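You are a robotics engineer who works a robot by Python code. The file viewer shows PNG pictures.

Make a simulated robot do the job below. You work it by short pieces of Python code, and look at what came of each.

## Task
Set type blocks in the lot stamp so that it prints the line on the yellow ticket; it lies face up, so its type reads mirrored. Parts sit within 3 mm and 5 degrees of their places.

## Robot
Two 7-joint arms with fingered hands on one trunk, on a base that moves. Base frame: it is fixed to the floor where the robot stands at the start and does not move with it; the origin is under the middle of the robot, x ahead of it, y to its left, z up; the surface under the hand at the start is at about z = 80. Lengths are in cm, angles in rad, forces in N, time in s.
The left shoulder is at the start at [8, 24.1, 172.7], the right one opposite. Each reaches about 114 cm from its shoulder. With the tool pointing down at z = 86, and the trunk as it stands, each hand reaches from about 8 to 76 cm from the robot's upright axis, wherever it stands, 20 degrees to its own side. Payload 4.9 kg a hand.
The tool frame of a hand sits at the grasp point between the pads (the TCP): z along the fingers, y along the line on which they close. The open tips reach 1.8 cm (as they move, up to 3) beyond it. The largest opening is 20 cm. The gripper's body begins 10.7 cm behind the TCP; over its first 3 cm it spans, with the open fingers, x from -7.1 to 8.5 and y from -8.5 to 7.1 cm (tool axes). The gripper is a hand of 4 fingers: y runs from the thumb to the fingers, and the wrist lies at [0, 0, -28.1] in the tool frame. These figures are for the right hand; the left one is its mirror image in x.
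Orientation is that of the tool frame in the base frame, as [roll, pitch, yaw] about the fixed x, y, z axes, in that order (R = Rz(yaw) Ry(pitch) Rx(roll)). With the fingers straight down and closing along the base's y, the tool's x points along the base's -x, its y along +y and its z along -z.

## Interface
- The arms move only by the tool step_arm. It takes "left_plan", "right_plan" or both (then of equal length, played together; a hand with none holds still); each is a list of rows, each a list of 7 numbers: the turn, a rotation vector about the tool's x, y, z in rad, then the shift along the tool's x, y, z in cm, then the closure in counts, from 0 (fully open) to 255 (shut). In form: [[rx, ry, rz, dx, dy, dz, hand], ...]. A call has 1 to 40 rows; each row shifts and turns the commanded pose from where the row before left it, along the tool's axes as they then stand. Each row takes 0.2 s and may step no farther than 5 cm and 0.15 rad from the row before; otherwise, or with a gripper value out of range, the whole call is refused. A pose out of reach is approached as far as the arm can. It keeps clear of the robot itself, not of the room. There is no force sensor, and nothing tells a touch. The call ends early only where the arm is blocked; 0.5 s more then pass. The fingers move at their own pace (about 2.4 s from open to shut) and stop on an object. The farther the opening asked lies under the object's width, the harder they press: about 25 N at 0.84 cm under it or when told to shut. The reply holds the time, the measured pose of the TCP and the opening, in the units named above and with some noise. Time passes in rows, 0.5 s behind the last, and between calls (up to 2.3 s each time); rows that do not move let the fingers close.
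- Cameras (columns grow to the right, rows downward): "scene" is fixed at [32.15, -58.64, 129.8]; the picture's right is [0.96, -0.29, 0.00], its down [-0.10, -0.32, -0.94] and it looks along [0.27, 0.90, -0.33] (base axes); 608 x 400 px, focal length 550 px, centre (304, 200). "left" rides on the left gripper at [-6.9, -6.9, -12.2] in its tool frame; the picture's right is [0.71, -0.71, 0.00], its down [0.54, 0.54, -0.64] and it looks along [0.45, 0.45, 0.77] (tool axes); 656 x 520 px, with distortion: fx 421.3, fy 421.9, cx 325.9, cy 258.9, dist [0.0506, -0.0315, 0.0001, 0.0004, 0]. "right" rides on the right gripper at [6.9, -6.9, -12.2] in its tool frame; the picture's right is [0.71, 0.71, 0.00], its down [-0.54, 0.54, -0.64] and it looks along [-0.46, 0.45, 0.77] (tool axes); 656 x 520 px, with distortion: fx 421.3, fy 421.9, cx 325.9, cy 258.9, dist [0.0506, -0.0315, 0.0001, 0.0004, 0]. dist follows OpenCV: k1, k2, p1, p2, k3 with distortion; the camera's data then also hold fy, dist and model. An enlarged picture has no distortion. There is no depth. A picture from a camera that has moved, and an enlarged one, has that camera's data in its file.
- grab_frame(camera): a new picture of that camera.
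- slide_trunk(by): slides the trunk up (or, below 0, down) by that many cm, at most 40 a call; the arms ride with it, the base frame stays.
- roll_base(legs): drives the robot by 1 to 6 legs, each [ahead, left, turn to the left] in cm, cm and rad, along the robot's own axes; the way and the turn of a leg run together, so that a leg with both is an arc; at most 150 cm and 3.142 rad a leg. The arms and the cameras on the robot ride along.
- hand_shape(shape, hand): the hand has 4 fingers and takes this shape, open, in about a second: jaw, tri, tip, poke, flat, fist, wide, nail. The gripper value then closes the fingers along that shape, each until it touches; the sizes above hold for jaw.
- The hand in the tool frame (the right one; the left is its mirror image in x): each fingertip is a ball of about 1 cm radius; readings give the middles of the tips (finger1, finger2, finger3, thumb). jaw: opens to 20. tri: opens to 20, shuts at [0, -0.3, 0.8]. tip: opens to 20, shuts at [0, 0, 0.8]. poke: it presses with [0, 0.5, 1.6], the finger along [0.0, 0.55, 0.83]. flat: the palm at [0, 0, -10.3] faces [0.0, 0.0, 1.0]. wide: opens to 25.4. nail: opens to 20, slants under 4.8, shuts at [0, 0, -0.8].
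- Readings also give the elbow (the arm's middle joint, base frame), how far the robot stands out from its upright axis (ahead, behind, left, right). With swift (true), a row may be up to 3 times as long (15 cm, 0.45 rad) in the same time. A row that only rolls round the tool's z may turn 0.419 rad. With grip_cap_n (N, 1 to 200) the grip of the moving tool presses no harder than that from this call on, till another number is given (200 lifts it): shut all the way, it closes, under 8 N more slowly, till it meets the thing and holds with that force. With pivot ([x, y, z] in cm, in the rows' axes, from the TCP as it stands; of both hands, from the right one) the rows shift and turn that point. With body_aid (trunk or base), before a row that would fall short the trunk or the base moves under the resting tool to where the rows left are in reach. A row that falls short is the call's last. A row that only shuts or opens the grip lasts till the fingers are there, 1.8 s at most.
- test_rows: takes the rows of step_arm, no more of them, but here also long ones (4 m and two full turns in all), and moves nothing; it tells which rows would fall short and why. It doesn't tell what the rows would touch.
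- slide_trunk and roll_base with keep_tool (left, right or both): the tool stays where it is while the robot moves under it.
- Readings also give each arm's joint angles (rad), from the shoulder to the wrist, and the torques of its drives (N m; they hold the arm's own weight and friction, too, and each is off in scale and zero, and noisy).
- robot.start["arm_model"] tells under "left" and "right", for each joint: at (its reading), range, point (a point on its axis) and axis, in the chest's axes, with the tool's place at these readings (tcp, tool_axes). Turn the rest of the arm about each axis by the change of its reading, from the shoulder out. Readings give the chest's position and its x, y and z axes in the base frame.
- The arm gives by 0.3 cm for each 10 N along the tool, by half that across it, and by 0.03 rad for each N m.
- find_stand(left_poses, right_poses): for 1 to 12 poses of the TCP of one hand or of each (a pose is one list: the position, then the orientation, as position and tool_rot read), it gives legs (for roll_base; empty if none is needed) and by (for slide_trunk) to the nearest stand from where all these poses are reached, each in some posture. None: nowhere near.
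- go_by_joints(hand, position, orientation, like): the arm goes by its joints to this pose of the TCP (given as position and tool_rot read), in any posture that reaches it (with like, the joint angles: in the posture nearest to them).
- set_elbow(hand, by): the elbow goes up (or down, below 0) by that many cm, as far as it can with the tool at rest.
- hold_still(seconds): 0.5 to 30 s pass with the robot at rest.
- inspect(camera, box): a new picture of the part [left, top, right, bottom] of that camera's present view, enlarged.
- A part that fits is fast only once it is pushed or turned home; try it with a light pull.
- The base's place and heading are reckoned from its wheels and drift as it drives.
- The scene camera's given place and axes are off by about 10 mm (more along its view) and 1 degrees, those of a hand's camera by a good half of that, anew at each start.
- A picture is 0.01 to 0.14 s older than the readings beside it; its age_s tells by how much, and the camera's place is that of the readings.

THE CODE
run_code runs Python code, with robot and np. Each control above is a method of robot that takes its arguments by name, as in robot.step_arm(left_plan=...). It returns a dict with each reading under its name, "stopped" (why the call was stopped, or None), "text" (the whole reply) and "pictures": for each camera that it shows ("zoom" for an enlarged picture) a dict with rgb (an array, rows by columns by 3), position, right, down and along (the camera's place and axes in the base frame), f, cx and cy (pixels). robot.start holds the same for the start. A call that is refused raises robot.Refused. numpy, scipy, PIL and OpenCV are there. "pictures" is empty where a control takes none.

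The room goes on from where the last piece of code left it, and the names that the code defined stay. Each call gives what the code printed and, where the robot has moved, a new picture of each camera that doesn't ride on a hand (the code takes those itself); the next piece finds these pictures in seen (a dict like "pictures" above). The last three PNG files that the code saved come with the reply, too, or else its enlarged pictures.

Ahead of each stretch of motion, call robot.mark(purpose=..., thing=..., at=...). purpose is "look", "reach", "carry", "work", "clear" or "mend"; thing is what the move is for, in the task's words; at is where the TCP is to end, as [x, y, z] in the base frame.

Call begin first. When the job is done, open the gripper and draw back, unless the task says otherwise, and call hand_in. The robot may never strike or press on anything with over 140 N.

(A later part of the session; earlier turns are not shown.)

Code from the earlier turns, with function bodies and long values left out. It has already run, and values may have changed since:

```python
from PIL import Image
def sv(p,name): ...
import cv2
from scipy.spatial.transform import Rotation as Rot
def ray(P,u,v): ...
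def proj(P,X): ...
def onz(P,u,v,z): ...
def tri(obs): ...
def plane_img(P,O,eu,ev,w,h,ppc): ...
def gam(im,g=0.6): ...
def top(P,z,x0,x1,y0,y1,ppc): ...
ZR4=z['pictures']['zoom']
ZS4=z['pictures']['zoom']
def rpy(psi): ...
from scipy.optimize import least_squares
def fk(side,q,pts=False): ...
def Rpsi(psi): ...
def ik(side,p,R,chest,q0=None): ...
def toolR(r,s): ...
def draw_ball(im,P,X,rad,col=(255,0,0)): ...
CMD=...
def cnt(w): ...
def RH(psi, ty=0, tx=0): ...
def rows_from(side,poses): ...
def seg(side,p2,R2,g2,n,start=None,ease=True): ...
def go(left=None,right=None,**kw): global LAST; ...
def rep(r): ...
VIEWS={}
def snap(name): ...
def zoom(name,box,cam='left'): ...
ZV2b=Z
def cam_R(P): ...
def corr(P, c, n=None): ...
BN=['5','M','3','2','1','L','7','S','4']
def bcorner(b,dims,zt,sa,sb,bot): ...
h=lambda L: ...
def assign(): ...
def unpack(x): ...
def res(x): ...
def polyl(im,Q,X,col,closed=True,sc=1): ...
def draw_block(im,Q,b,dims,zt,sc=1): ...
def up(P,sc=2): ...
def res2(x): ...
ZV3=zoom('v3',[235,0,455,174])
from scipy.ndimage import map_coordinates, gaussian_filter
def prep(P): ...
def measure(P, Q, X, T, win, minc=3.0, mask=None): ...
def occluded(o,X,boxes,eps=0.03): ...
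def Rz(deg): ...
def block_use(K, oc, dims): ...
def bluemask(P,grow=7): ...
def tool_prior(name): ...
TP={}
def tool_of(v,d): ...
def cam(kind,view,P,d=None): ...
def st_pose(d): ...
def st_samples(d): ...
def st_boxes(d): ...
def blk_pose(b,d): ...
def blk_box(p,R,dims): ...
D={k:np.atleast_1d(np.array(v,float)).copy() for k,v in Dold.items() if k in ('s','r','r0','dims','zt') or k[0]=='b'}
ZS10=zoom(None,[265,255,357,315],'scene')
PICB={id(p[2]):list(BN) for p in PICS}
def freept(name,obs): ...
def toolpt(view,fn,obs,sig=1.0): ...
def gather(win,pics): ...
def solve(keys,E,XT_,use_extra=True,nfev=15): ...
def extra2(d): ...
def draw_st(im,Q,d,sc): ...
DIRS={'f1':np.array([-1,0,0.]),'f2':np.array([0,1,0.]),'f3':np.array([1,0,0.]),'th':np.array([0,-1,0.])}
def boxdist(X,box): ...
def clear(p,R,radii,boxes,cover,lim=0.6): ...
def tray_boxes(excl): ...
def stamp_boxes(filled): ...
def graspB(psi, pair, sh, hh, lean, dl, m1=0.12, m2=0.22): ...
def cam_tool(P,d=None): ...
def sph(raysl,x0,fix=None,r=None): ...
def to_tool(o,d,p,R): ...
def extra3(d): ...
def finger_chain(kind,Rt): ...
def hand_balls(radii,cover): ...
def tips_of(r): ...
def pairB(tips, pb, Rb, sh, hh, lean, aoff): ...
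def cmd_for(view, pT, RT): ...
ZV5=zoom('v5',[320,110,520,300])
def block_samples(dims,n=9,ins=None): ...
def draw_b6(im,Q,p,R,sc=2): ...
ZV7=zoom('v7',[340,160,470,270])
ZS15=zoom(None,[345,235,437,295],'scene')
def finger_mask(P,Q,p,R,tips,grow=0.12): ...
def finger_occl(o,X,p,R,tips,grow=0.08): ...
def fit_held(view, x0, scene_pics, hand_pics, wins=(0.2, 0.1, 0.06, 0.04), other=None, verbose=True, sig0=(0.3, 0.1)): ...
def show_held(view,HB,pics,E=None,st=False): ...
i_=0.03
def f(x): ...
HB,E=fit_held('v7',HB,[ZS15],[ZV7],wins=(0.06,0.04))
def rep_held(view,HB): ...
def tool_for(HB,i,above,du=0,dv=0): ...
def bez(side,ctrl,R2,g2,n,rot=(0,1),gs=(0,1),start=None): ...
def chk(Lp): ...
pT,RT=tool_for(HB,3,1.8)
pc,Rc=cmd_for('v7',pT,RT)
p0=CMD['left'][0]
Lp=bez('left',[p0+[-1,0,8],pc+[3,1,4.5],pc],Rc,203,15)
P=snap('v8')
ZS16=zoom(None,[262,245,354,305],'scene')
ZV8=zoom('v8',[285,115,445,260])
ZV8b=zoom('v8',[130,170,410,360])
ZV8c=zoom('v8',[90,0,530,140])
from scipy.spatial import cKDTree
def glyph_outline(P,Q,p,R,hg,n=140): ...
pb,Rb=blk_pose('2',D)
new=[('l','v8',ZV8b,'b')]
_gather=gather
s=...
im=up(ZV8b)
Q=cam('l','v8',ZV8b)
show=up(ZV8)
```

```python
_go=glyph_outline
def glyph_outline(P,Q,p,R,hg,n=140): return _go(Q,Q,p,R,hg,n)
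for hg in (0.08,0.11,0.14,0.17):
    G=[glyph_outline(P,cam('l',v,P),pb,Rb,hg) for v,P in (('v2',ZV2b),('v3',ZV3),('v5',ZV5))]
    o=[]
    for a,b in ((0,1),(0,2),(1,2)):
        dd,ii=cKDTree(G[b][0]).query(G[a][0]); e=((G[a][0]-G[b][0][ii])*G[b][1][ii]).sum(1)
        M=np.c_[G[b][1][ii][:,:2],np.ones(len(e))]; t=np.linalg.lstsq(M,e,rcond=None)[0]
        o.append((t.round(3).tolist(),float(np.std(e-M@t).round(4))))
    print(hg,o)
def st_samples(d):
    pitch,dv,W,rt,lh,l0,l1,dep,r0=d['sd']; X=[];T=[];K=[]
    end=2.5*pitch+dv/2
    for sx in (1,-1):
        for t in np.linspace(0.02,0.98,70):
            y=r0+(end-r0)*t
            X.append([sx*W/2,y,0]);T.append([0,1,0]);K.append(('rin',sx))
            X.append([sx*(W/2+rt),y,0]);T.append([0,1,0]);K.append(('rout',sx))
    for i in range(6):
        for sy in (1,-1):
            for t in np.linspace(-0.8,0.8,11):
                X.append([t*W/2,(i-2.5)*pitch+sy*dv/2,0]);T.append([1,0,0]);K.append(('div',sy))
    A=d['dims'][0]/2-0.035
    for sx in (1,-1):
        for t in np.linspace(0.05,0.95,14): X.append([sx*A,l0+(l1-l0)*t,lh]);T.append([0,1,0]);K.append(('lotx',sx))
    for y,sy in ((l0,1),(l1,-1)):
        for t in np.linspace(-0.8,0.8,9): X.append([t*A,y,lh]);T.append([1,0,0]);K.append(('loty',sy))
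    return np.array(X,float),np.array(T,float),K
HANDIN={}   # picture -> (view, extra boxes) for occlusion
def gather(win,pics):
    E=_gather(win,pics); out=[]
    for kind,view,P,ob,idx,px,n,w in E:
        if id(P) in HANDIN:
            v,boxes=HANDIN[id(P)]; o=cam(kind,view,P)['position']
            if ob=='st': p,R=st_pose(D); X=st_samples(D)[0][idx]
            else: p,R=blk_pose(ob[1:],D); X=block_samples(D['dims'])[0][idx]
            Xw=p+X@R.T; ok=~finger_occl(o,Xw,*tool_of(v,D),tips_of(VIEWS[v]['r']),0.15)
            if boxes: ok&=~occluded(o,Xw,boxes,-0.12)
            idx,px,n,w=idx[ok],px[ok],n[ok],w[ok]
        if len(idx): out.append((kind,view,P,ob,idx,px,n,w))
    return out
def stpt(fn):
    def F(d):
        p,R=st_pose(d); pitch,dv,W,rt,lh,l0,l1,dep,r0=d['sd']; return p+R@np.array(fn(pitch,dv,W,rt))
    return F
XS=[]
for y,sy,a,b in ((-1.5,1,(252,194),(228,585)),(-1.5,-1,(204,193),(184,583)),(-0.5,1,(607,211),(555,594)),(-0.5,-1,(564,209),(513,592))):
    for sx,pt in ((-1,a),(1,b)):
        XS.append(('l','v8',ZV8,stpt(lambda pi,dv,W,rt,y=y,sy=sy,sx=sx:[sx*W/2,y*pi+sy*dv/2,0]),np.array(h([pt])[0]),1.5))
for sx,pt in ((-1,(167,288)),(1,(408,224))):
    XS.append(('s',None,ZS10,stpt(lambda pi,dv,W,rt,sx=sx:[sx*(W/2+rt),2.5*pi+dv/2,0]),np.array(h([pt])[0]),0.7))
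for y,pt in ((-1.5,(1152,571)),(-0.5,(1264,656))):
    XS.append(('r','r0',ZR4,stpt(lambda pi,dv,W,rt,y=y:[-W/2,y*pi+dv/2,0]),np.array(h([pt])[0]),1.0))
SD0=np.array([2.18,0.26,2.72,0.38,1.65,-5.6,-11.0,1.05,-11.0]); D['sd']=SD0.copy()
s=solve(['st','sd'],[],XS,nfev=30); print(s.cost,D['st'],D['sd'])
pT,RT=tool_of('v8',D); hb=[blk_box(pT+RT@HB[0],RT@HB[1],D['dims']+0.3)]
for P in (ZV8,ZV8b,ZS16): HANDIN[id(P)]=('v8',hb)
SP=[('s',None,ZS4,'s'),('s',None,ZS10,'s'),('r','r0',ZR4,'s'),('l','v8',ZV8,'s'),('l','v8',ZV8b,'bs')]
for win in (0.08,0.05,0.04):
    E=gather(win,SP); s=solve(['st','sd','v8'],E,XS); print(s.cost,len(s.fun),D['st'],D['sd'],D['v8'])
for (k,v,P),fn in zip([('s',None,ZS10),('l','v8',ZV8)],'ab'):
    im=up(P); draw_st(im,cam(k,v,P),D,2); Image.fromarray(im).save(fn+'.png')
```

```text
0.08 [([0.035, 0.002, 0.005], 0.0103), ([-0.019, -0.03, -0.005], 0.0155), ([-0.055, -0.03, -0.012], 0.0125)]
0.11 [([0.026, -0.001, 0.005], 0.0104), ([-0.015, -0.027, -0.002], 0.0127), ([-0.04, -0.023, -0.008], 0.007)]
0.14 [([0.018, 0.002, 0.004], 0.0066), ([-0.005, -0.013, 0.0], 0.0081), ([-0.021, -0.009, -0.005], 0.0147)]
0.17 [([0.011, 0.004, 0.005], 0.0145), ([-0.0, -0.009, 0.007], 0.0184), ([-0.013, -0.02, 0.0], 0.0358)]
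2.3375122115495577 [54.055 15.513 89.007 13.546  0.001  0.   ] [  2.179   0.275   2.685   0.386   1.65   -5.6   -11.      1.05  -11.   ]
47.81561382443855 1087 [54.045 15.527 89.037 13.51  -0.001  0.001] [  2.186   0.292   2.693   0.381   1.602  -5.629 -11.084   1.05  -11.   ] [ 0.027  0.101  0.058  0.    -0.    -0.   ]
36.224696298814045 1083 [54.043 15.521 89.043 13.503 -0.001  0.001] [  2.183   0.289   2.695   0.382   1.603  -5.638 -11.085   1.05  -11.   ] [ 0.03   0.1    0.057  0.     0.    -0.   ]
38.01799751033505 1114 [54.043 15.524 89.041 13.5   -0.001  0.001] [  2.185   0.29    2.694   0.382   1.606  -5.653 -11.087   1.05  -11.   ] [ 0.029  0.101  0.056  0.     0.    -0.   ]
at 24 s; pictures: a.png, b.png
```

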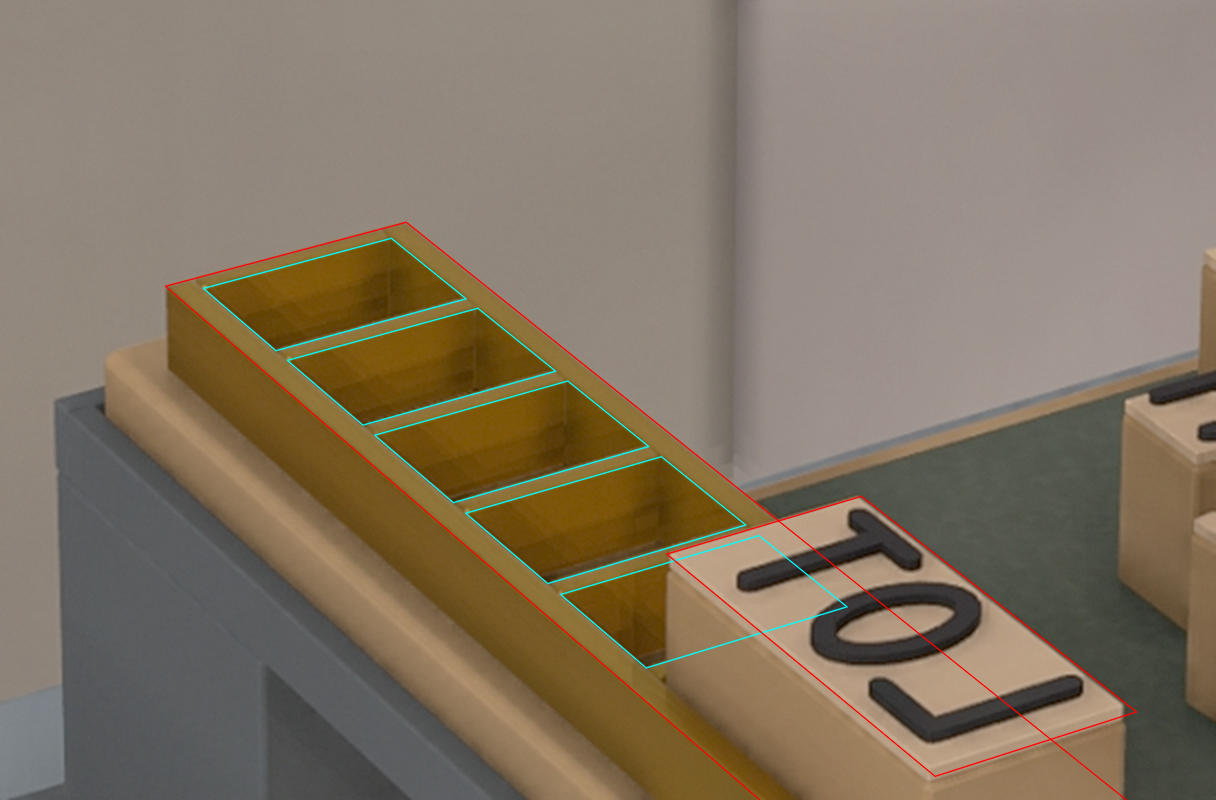

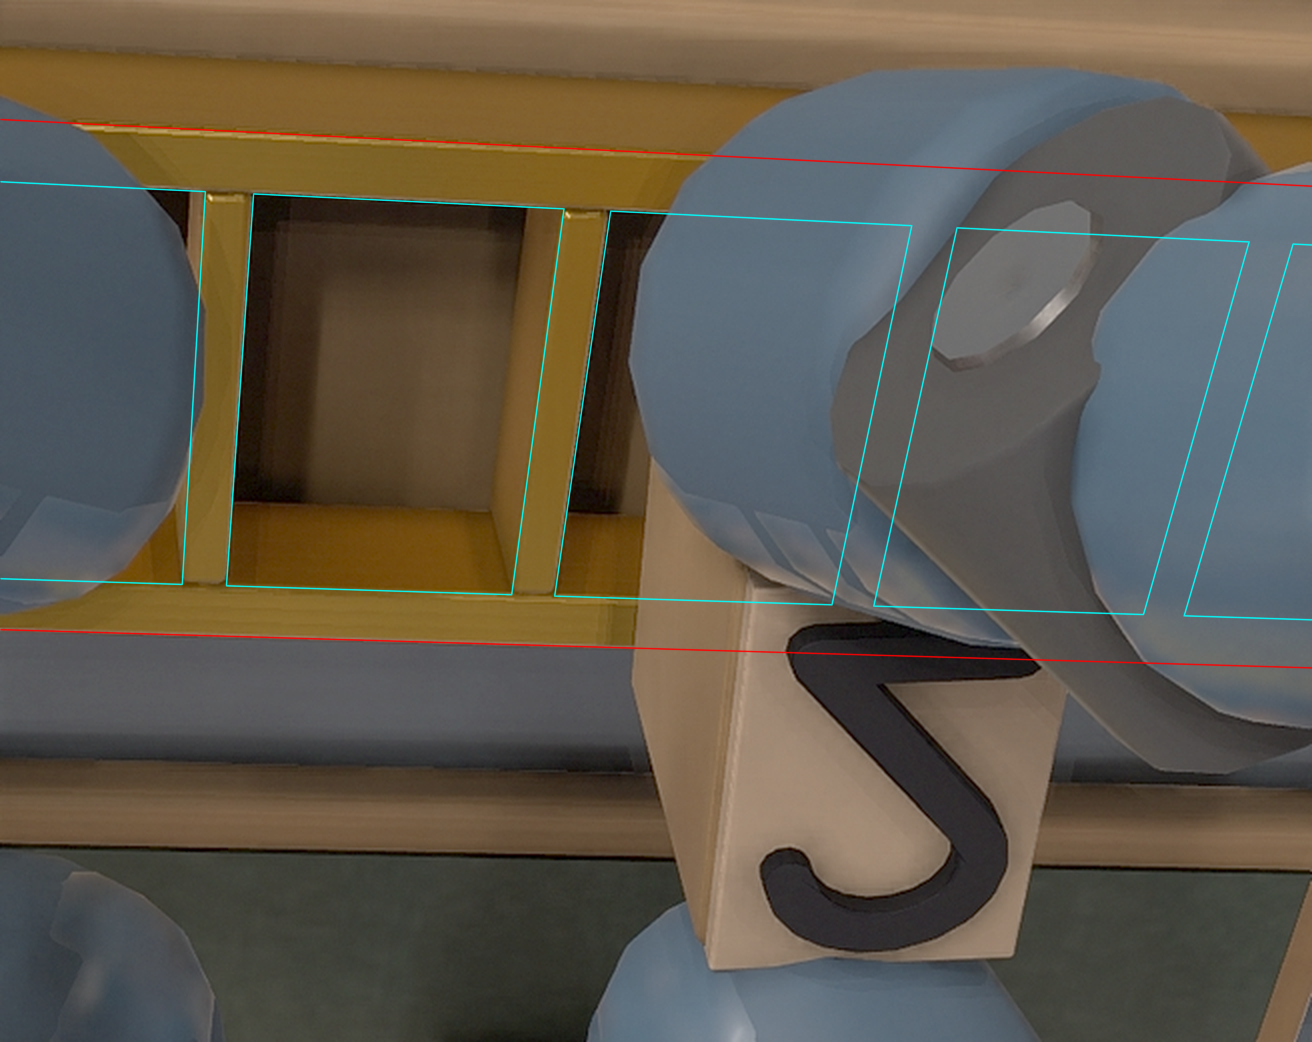

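```python
HG=0.14; GLY={}
G=[glyph_outline(P,cam('l',v,P),pb,Rb,HG,90) for v,P in (('v2',ZV2b),('v3',ZV3),('v5',ZV5))]
GLY['2']=(np.vstack([g[0] for g in G]),np.vstack([g[1] for g in G]))
def fit_held(view,x0,scene_pics,hand_pics,g=None,wins=(0.2,0.1,0.06,0.04),other=None,verbose=True,sig0=(0.3,0.1),grow=0.03):
    pT,RT=tool_of(view,D); tips=tips_of(VIEWS[view]['r']); p,R=x0
    X0_,T0_,K=block_samples(D['dims'],n=21)
    cams=[(P,cam('s',None,P)) for P in scene_pics]+[(P,cam('l',view,P)) for P in hand_pics]
    for win in wins:
        pw,Rw=pT+RT@p,RT@R; E=[]
        for j,(P,Q) in enumerate(cams):
            o=Q['position']; oc=Rw.T@(o-pw); w=block_use(K,oc,D['dims']); w[w==0.35]=0.12; X,T=X0_,T0_
            if g is not None:
                gx,gn=GLY[g]; gx=gx.copy(); v=oc-gx; v[:,2]=0; v/=np.linalg.norm(v,axis=1)[:,None]; fc=(gn*v).sum(1)
                gx[:,2]=np.where(fc>0,0,HG); gw=np.full(len(gx),0.5*np.sqrt(100/len(gx))*(1.0 if j>=len(scene_pics) else 0.6))
                X=np.vstack([X,gx]); T=np.vstack([T,np.c_[-gn[:,1],gn[:,0],0*gn[:,0]]]); w=np.r_[w,gw]
            Xw=pw+X@Rw.T
            px,n,ok=measure(P,Q,Xw,T@Rw.T,max(2,win*P['f']/np.linalg.norm(o-pw)))
            ok&=(w>0)&~occluded(o,Xw,[blk_box(pw,Rw,D['dims'])],0.07)&~finger_occl(o,Xw,pT,RT,tips,grow)
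            if other: ok&=~occluded(o,Xw,other,-0.03)
            E.append((Q,X[ok],px[ok],n[ok],w[ok]))
        def f(x):
            Rn=Rot.from_rotvec(x[3:]).as_matrix()@R; pw=pT+RT@(p+x[:3]); Rw=RT@Rn; out=[]
            for Q,X,px,n,w in E:
                if len(X):
                    r=((proj(Q,pw+X@Rw.T)-px)*n).sum(1)/1.2; out.append(np.sign(r)*np.sqrt(np.log1p(r*r)+1e-12)*w)
            return np.concatenate(out+[x[:3]/sig0[0],x[3:]/sig0[1]])
        s=least_squares(f,np.zeros(6)); p=p+s.x[:3]; R=Rot.from_rotvec(s.x[3:]).as_matrix()@R
    sd=np.sqrt(np.diag(np.linalg.inv(s.jac.T@s.jac)))
    if verbose: print('held cost',round(s.cost,1),'n',[len(e[1]) for e in E],'sd',sd[:3],np.degrees(sd[3:]))
    return (p,R),E
def rel_pocket(view,HB,i):
    pT,RT=tool_of(view,D); ps,Rs=st_pose(D); pw,Rw=pT+RT@HB[0],RT@HB[1]
    bot=Rs.T@(pw-Rw[:,2]*D['dims'][2]-ps)-np.array([0,(i-3)*D['sd'][0],0])
    print('bottom centre (u,v,above rim)',bot,'angles',Rot.from_matrix(Rs.T@Rw).as_euler('xyz',degrees=True)); return bot
HB7,E=fit_held('v7',HB,[ZS15],[ZV7],'2',wins=(0.08,0.05,0.03)); rep_held('v7',HB7)
# start from corners
pT,RT=tool_of('v8',D); A_,B_,H_=D['dims'][0]/2,D['dims'][1]/2,D['dims'][2]
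def corners_init(view,HB,pts):
    pT,RT=tool_of(view,D)
    def f(x):
        Rw=RT@Rot.from_rotvec(x[3:]).as_matrix()@HB[1]; pw=pT+RT@(HB[0]+x[:3])
        return np.r_[np.concatenate([proj(Q,pw+Rw@np.array(X))[0]-np.array(h([pt])[0]) for Q,X,pt in pts]),x[:3]/0.3,x[3:]/0.1]
    s=least_squares(f,np.zeros(6)); print('init',s.x,s.fun[:-6].round(1))
    return (HB[0]+s.x[:3],Rot.from_rotvec(s.x[3:]).as_matrix()@HB[1])
ql,qs=cam('l','v8',ZV8),cam('s',None,ZS16)
HB=corners_init('v8',HB7,[(ql,[A_-i_,-B_+i_,0],(711,969)),(ql,[A_-i_,B_-i_,0],(1014,957)),(ql,[A_,-B_,-H_],(632,688)),(ql,[-A_+i_,-B_+i_,0],(752,587)),(qs,[-A_,-B_,-H_],(487,509)),(qs,[-A_,B_,-H_],(400,446))])
HB,E=fit_held('v8',HB,[ZS16],[ZV8],'2',wins=(0.06,0.04,0.03)); rep_held('v8',HB); rel_pocket('v8',HB,3)
show_held('v8',HB,[('s',ZS16),('l',ZV8)],E,st=True)
```

```text
held cost 8.2 n [182, 183] sd [0.009 0.005 0.009] [0.202 0.24  0.235]
in tool [ 1.738 -1.52   0.299] world euler [ -4.597  -0.481 103.012]
  f1 [-1.232 -3.951 -0.487]
  f2 [ 1.768 -3.678 -0.494]
  f3 [ 2.016 -0.416 -0.464]
  th [-2.022 -0.554 -0.474]
init [ 0.146 -0.214  0.142  0.037 -0.01  -0.087] [-1.   1.   0.5  0.1  0.1  0.7  0.1  0.1 -1.9  0.6 -1.1  1.9]
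held cost 4.1 n [18, 218] sd [0.031 0.017 0.043] [0.395 0.321 0.28 ]
in tool [ 1.906 -1.717  0.481] world euler [ 0.125  3.238 18.057]
  f1 [-1.976 -4.53  -0.714]
  f2 [ 2.022 -4.552 -0.702]
  f3 [ 2.057 -0.529 -0.343]
  th [-2.301 -0.443 -0.428]
bottom centre (u,v,above rim) [-0.207  0.073  1.549] angles [0.185 3.146 4.56 ]
at 24 s; pictures: a.png, b.png
```

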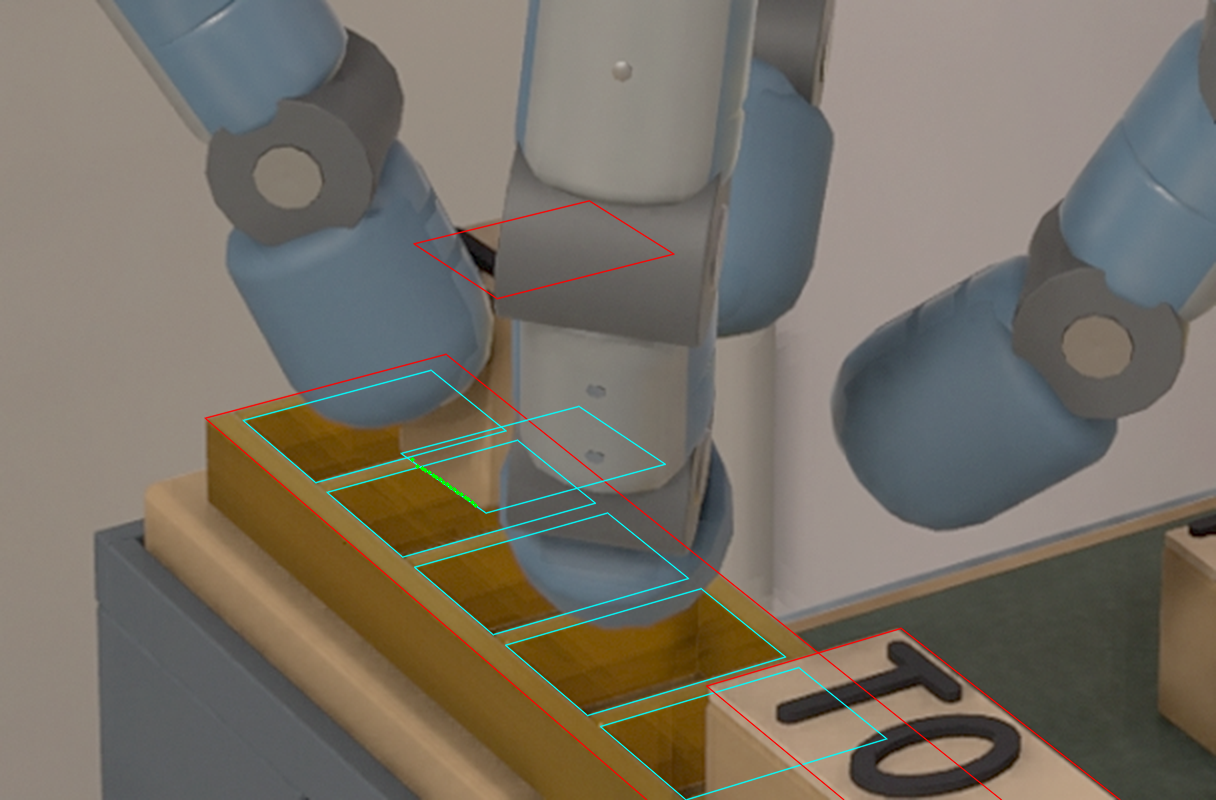

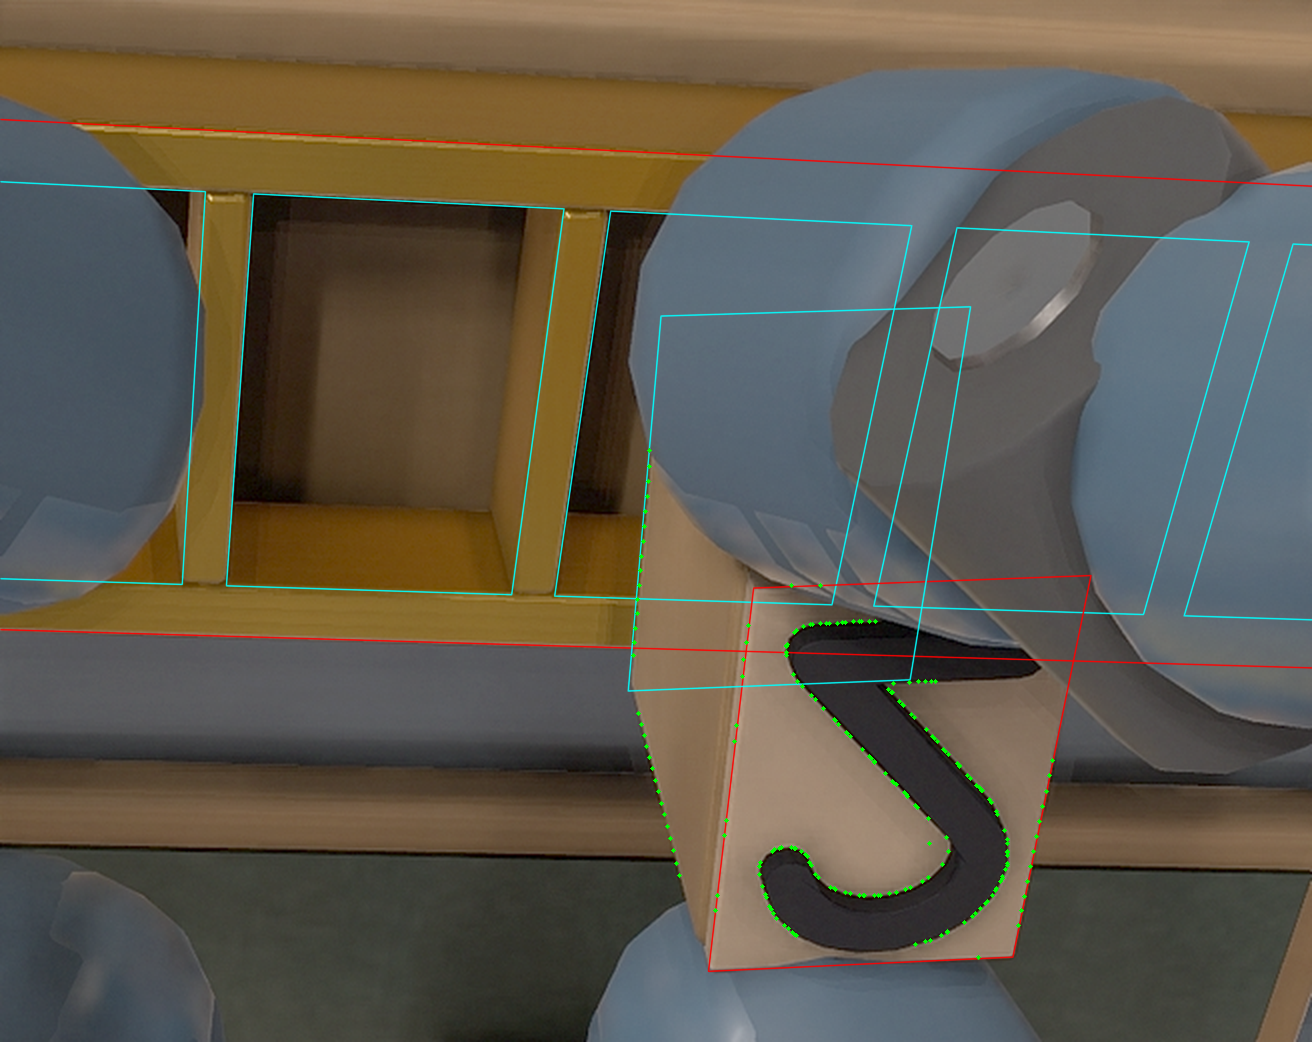

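```python
def crop(P,box,sc,draw=None):
    im=gam(P['rgb'])[box[1]:box[3],box[0]:box[2]]
    return np.array(Image.fromarray(im).resize((im.shape[1]*sc,im.shape[0]*sc),Image.BICUBIC))
Image.fromarray(crop(ZS16,[180,190,300,290],10)).save('a.png')
def fit_held(view,x0,scene_pics,hand_pics,g=None,wins=(0.2,0.1,0.06,0.04),other=None,verbose=True,sig0=(0.3,0.1),grow=0.03,pts=(),pair=None,psig=0.05):
    pT,RT=tool_of(view,D); tips=tips_of(VIEWS[view]['r']); p,R=x0
    X0_,T0_,K=block_samples(D['dims'],n=21)
    cams=[(P,cam('s',None,P)) for P in scene_pics]+[(P,cam('l',view,P)) for P in hand_pics]
    for win in wins:
        pw,Rw=pT+RT@p,RT@R; E=[]
        for j,(P,Q) in enumerate(cams):
            o=Q['position']; oc=Rw.T@(o-pw); w=block_use(K,oc,D['dims']); w[w==0.35]=0.12; X,T=X0_,T0_
            if g is not None:
                gx,gn=GLY[g]; gx=gx.copy(); v=oc-gx; v[:,2]=0; v/=np.linalg.norm(v,axis=1)[:,None]; fc=(gn*v).sum(1)
                gx[:,2]=np.where(fc>0,0,HG); gw=np.full(len(gx),0.5*np.sqrt(100/len(gx))*(1.0 if j>=len(scene_pics) else 0.6))
                X=np.vstack([X,gx]); T=np.vstack([T,np.c_[-gn[:,1],gn[:,0],0*gn[:,0]]]); w=np.r_[w,gw]
            Xw=pw+X@Rw.T
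            px,n,ok=measure(P,Q,Xw,T@Rw.T,max(2,win*P['f']/np.linalg.norm(o-pw)))
            ok&=(w>0)&~occluded(o,Xw,[blk_box(pw,Rw,D['dims'])],0.07)&~finger_occl(o,Xw,pT,RT,tips,grow)
            if other: ok&=~occluded(o,Xw,other,-0.03)
            if j<len(scene_pics): w=w*1.5
            E.append((Q,X[ok],px[ok],n[ok],w[ok]))
        def f(x):
            Rn=Rot.from_rotvec(x[3:]).as_matrix()@R; pw=pT+RT@(p+x[:3]); Rw=RT@Rn; out=[]
            for Q,X,px,n,w in E:
                if len(X):
                    r=((proj(Q,pw+X@Rw.T)-px)*n).sum(1)/1.2; out.append(np.sign(r)*np.sqrt(np.log1p(r*r)+1e-12)*w)
            for Q,X,pt in pts: out.append((proj(Q,pw+Rw@np.array(X))[0]-pt)/0.5)
            if pair: out.append([Rn[:,0]@((tips[pair[0]]+tips[pair[1]])/2-p-x[:3])/psig])
            return np.concatenate(out+[x[:3]/sig0[0],x[3:]/sig0[1]])
        s=least_squares(f,np.zeros(6)); p=p+s.x[:3]; R=Rot.from_rotvec(s.x[3:]).as_matrix()@R
    sd=np.sqrt(np.diag(np.linalg.inv(s.jac.T@s.jac)))
    if verbose: print('held cost',round(s.cost,1),'n',[len(e[1]) for e in E],'sd',sd[:3],np.degrees(sd[3:]))
    return (p,R),E
pts=[(qs,[-A_+.02,-B_+.02,-H_],np.array(h([(488,508)])[0])),(qs,[-A_+.02,B_-.02,-H_],np.array(h([(400,446)])[0]))]
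HB,E=fit_held('v8',HB,[ZS16],[ZV8],'2',wins=(0.06,0.04,0.03),pts=pts,pair=('th','f3')); rep_held('v8',HB); rel_pocket('v8',HB,3)
pT,RT=tool_of('v8',D)
for Q,X,pt in pts: print(proj(Q,pT+RT@(HB[0]+HB[1]@np.array(X)))[0],pt)
```

```text
held cost 16.1 n [2, 229] sd [0.017 0.008 0.017] [0.198 0.324 0.275]
in tool [ 1.81  -1.757  0.359] world euler [ 0.715  2.269 18.889]
  f1 [-1.956 -4.456 -0.754]
  f2 [ 2.04  -4.537 -0.808]
  f3 [ 2.14  -0.512 -0.489]
  th [-2.216 -0.363 -0.502]
bottom centre (u,v,above rim) [-0.251  0.042  1.667] angles [0.774 2.176 5.391]
[242.606 253.349] [243.75 253.75]
[200.148 223.853] [199.75 222.75]
at 24 s; pictures: a.png
```

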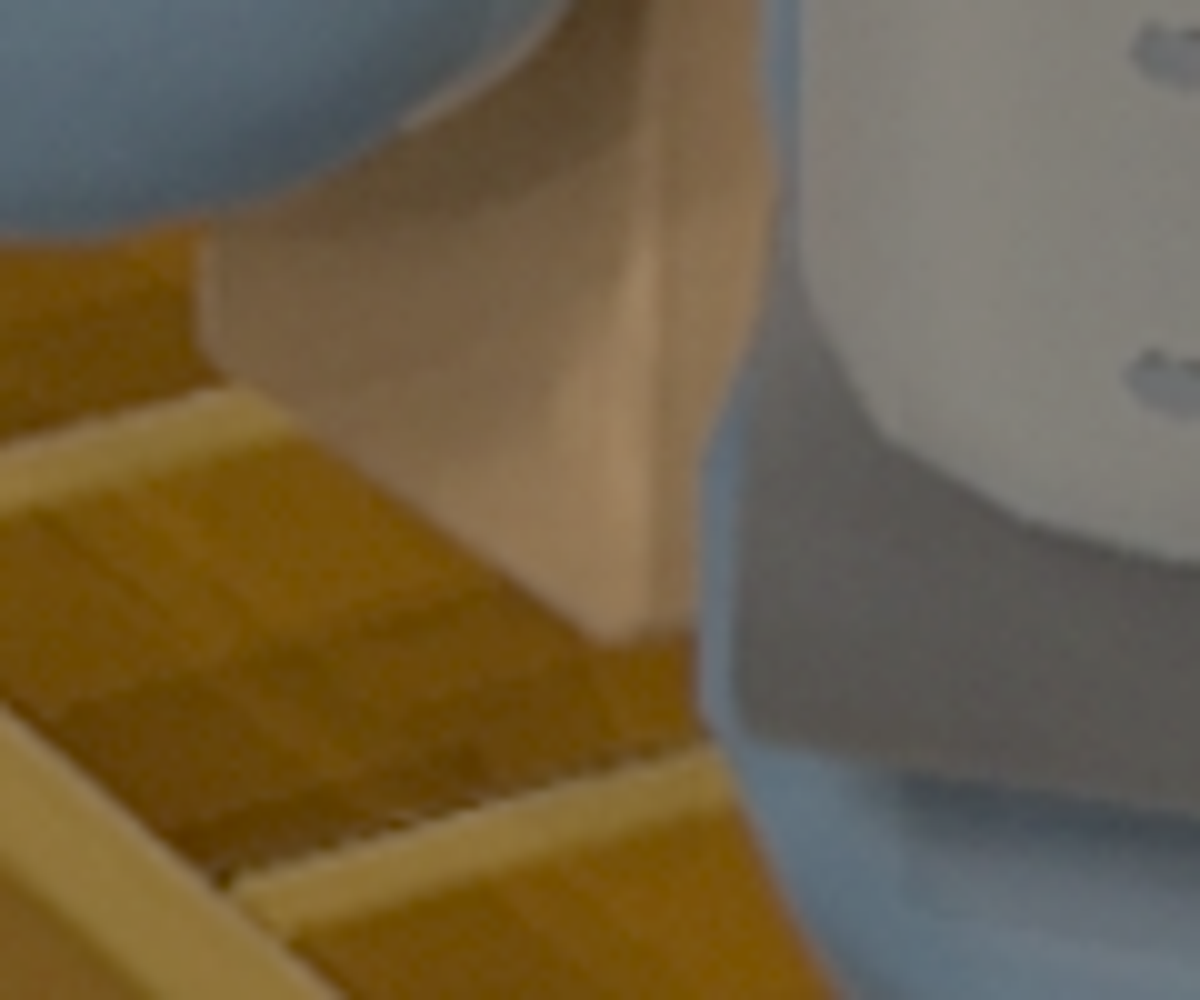

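```python
pts=[(qs,[-A_+.02,-B_+.02,-H_],np.array([241.6,254.2])),(qs,[-A_+.02,B_-.02,-H_],np.array([199.6,224.8]))]
HB,E=fit_held('v8',HB,[ZS16],[ZV8],'2',wins=(0.06,0.04,0.03),pts=pts,pair=('th','f3')); rep_held('v8',HB); rel_pocket('v8',HB,3)
pT,RT=tool_for(HB,3,0.3); pc,Rc=cmd_for('v8',pT,RT); print(pc-CMD['left'][0])
pT2,RT2=tool_for(HB,3,-1.1); print(clear(pT2,RT2,{'f1':2.8,'f2':2.9,'f3':2.9,'th':3.05},stamp_boxes([]),False),clear(pT2,RT2,{k:3.5 for k in DIRS},stamp_boxes([]),False))
Lp=seg('left',pc,Rc,203,4)
r=go(left=Lp)
def look_st(name,box=(285,115,445,260),sbox=(262,245,354,305)):
    P=snap(name); Z=zoom(name,box); ZS=zoom(None,sbox,'scene'); D[name]=np.zeros(6); return P,Z,ZS
P,ZV9,ZS17=look_st('v9'); ZV9b=zoom('v9',[130,170,410,360])
Image.fromarray(up(ZV9)).save('a.png'); Image.fromarray(up(ZS17)).save('b.png')
```

```text
held cost 6.2 n [10, 210] sd [0.013 0.007 0.013] [0.156 0.237 0.232]
in tool [ 1.867 -1.736  0.43 ] world euler [ 0.298  3.483 18.12 ]
  f1 [-1.935 -4.511 -0.757]
  f2 [ 2.062 -4.537 -0.728]
  f3 [ 2.1   -0.513 -0.381]
  th [-2.257 -0.423 -0.485]
bottom centre (u,v,above rim) [-0.257  0.057  1.601] angles [0.358 3.391 4.624]
[-0.109 -0.087 -1.282]
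{'f1-LOT': 0.26, 'f1-rails': -0.19, 'f2-LOT': 0.33, 'f2-rails': -0.05, 'f3-rails': 0.29, 'th-rails': 0.25} {'f1-LOT': 0.32, 'f1-rails': 0.01, 'f2-LOT': 0.4, 'f2-rails': 0.14, 'f3-rails': 0.47, 'th-rails': 0.43}
t 25.6 stopped None pos [54.4, 13.03, 92.18] err [-0.273 -0.111 -0.056] roterr(mrad) [ 3.702  0.449 -4.57 ] w 4.03
 tips [[-3.0, 0.02, 0.8], [-0.02, 2.92, 0.79], [3.03, 0.07, 0.95], [-0.04, -3.05, 0.81]]  q [-0.201, 0.056, -0.098, 1.735, -0.096, -1.812, -0.26]  tau [-0.5, 16.24, -1.33, 13.2, -0.19, -0.04, 0.23] chest [0.57, -0.12, 159.75]
cam in tool [ -6.826  -6.916 -12.195] [0.4545, 0.4551, 0.7657]
at 26 s; pictures: scene, a.png, b.png
```

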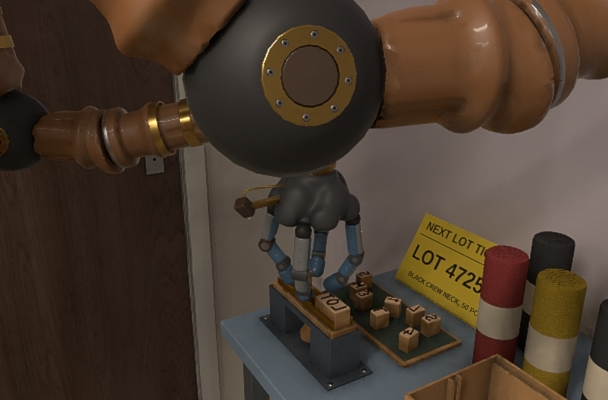

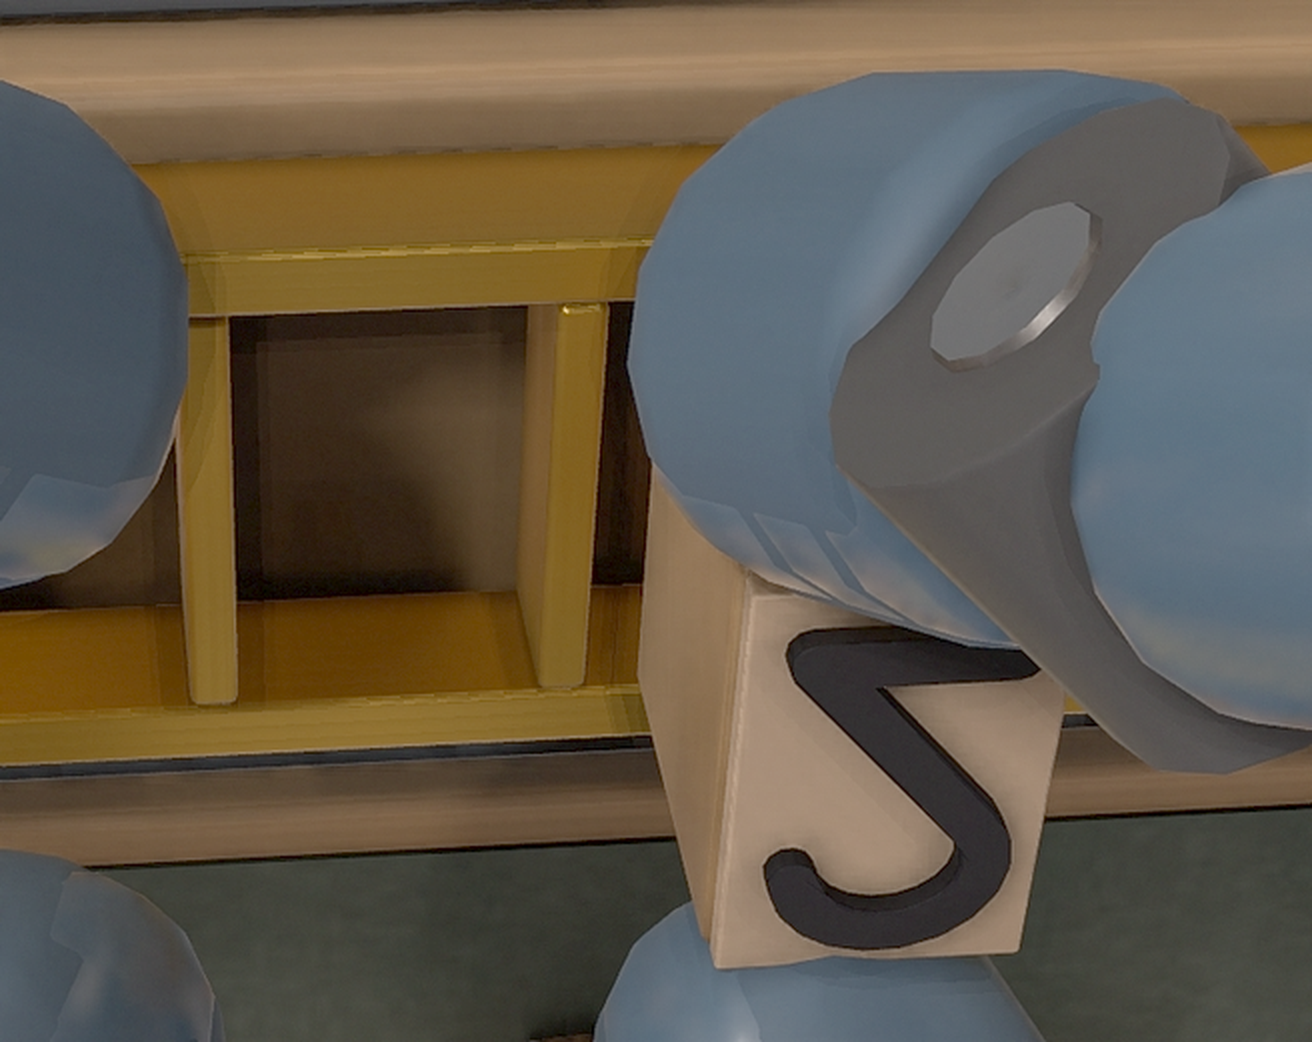

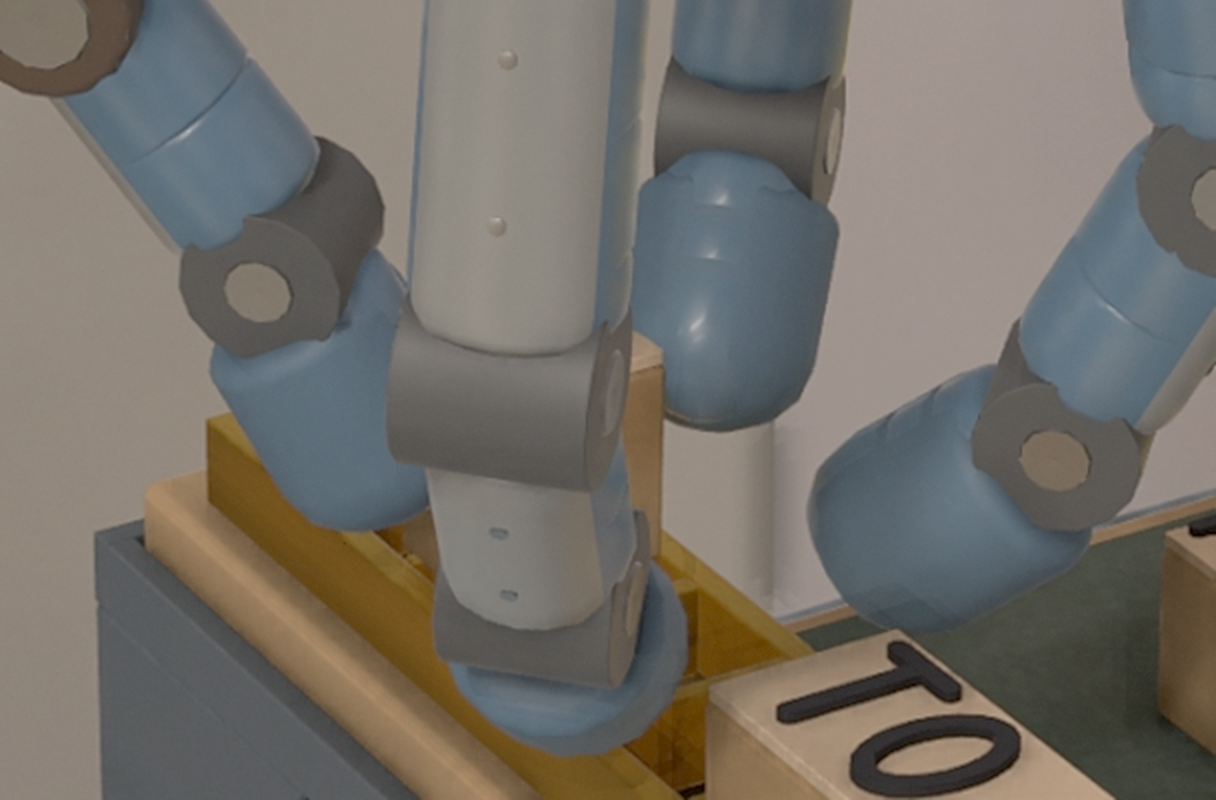

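```python
def locate(view,pics,HB=None,wins=(0.2,0.1,0.05,0.04),blocks=None,extra_boxes=(),init=None):
    if init is not None:   # start from the offset seen in an earlier view
        TP.pop(view,None); D[view]=np.zeros(6); p0_,R0_=tool_of(view,D)
        pi_,Ri_=tool_of(init,D); pci,Rci=VIEWS[init]['cmd']; pc_,Rc_=VIEWS[view]['cmd']
        D[view][:3]=0.5*((pc_+pi_-pci)-p0_)+0.5*D[init][:3]
    for win in wins:
        pT,RT=tool_of(view,D); hb=list(extra_boxes)+([blk_box(pT+RT@HB[0],RT@HB[1],D['dims']+0.2)] if HB is not None else [])
        new=[]
        for P,what in pics:
            HANDIN[id(P)]=(view,hb); PICB[id(P)]=list(blocks if blocks is not None else TRAY); new.append(('l',view,P,what))
        E=gather(win,new); s=solve([view],E,[],use_extra=False)
    pT,RT=tool_of(view,D); pc_,Rc_=VIEWS[view]['cmd']
    print('locate',round(s.cost,1),[(e[3],len(e[4])) for e in E],'d',D[view][:3],1000*D[view][3:],'true-cmd',pT-pc_,1000*Rot.from_matrix(RT@Rc_.T).as_rotvec())
TRAY=[b for b in BN if b!='2']
locate('v9',[(ZV9,'s'),(ZV9b,'bs')],HB,init='v8')
HB9,E=fit_held('v9',HB,[ZS17],[ZV9],'2',wins=(0.1,0.06,0.04,0.03),pair=('th','f3'),grow=-0.05); rep_held('v9',HB9); rel_pocket('v9',HB9,3)
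show_held('v9',HB9,[('s',ZS17),('l',ZV9)],E,st=True)
Image.fromarray(crop(ZS17,[180,150,360,310],7)).save('c.png')
```

```text
locate 8.4 [('st', 82), ('b3', 31), ('b1', 53), ('bL', 3), ('bS', 6), ('b4', 32), ('st', 91)] d [0.028 0.084 0.02 ] [ 0.612  0.043 -0.383] true-cmd [-0.24   0.005 -0.041] [ 3.442 -0.305 -4.102]
held cost 5.9 n [6, 253] sd [0.014 0.006 0.017] [0.187 0.272 0.282]
in tool [ 1.875 -1.74   0.425] world euler [ 0.376  1.129 14.27 ]
  f1 [-2.165 -4.636 -0.904]
  f2 [ 1.987 -4.585 -0.685]
  f3 [ 2.122 -0.415 -0.461]
  th [-2.257 -0.389 -0.534]
bottom centre (u,v,above rim) [-0.162  0.2    0.252] angles [0.442 1.041 0.771]
at 26 s; pictures: a.png, b.png, c.png
```

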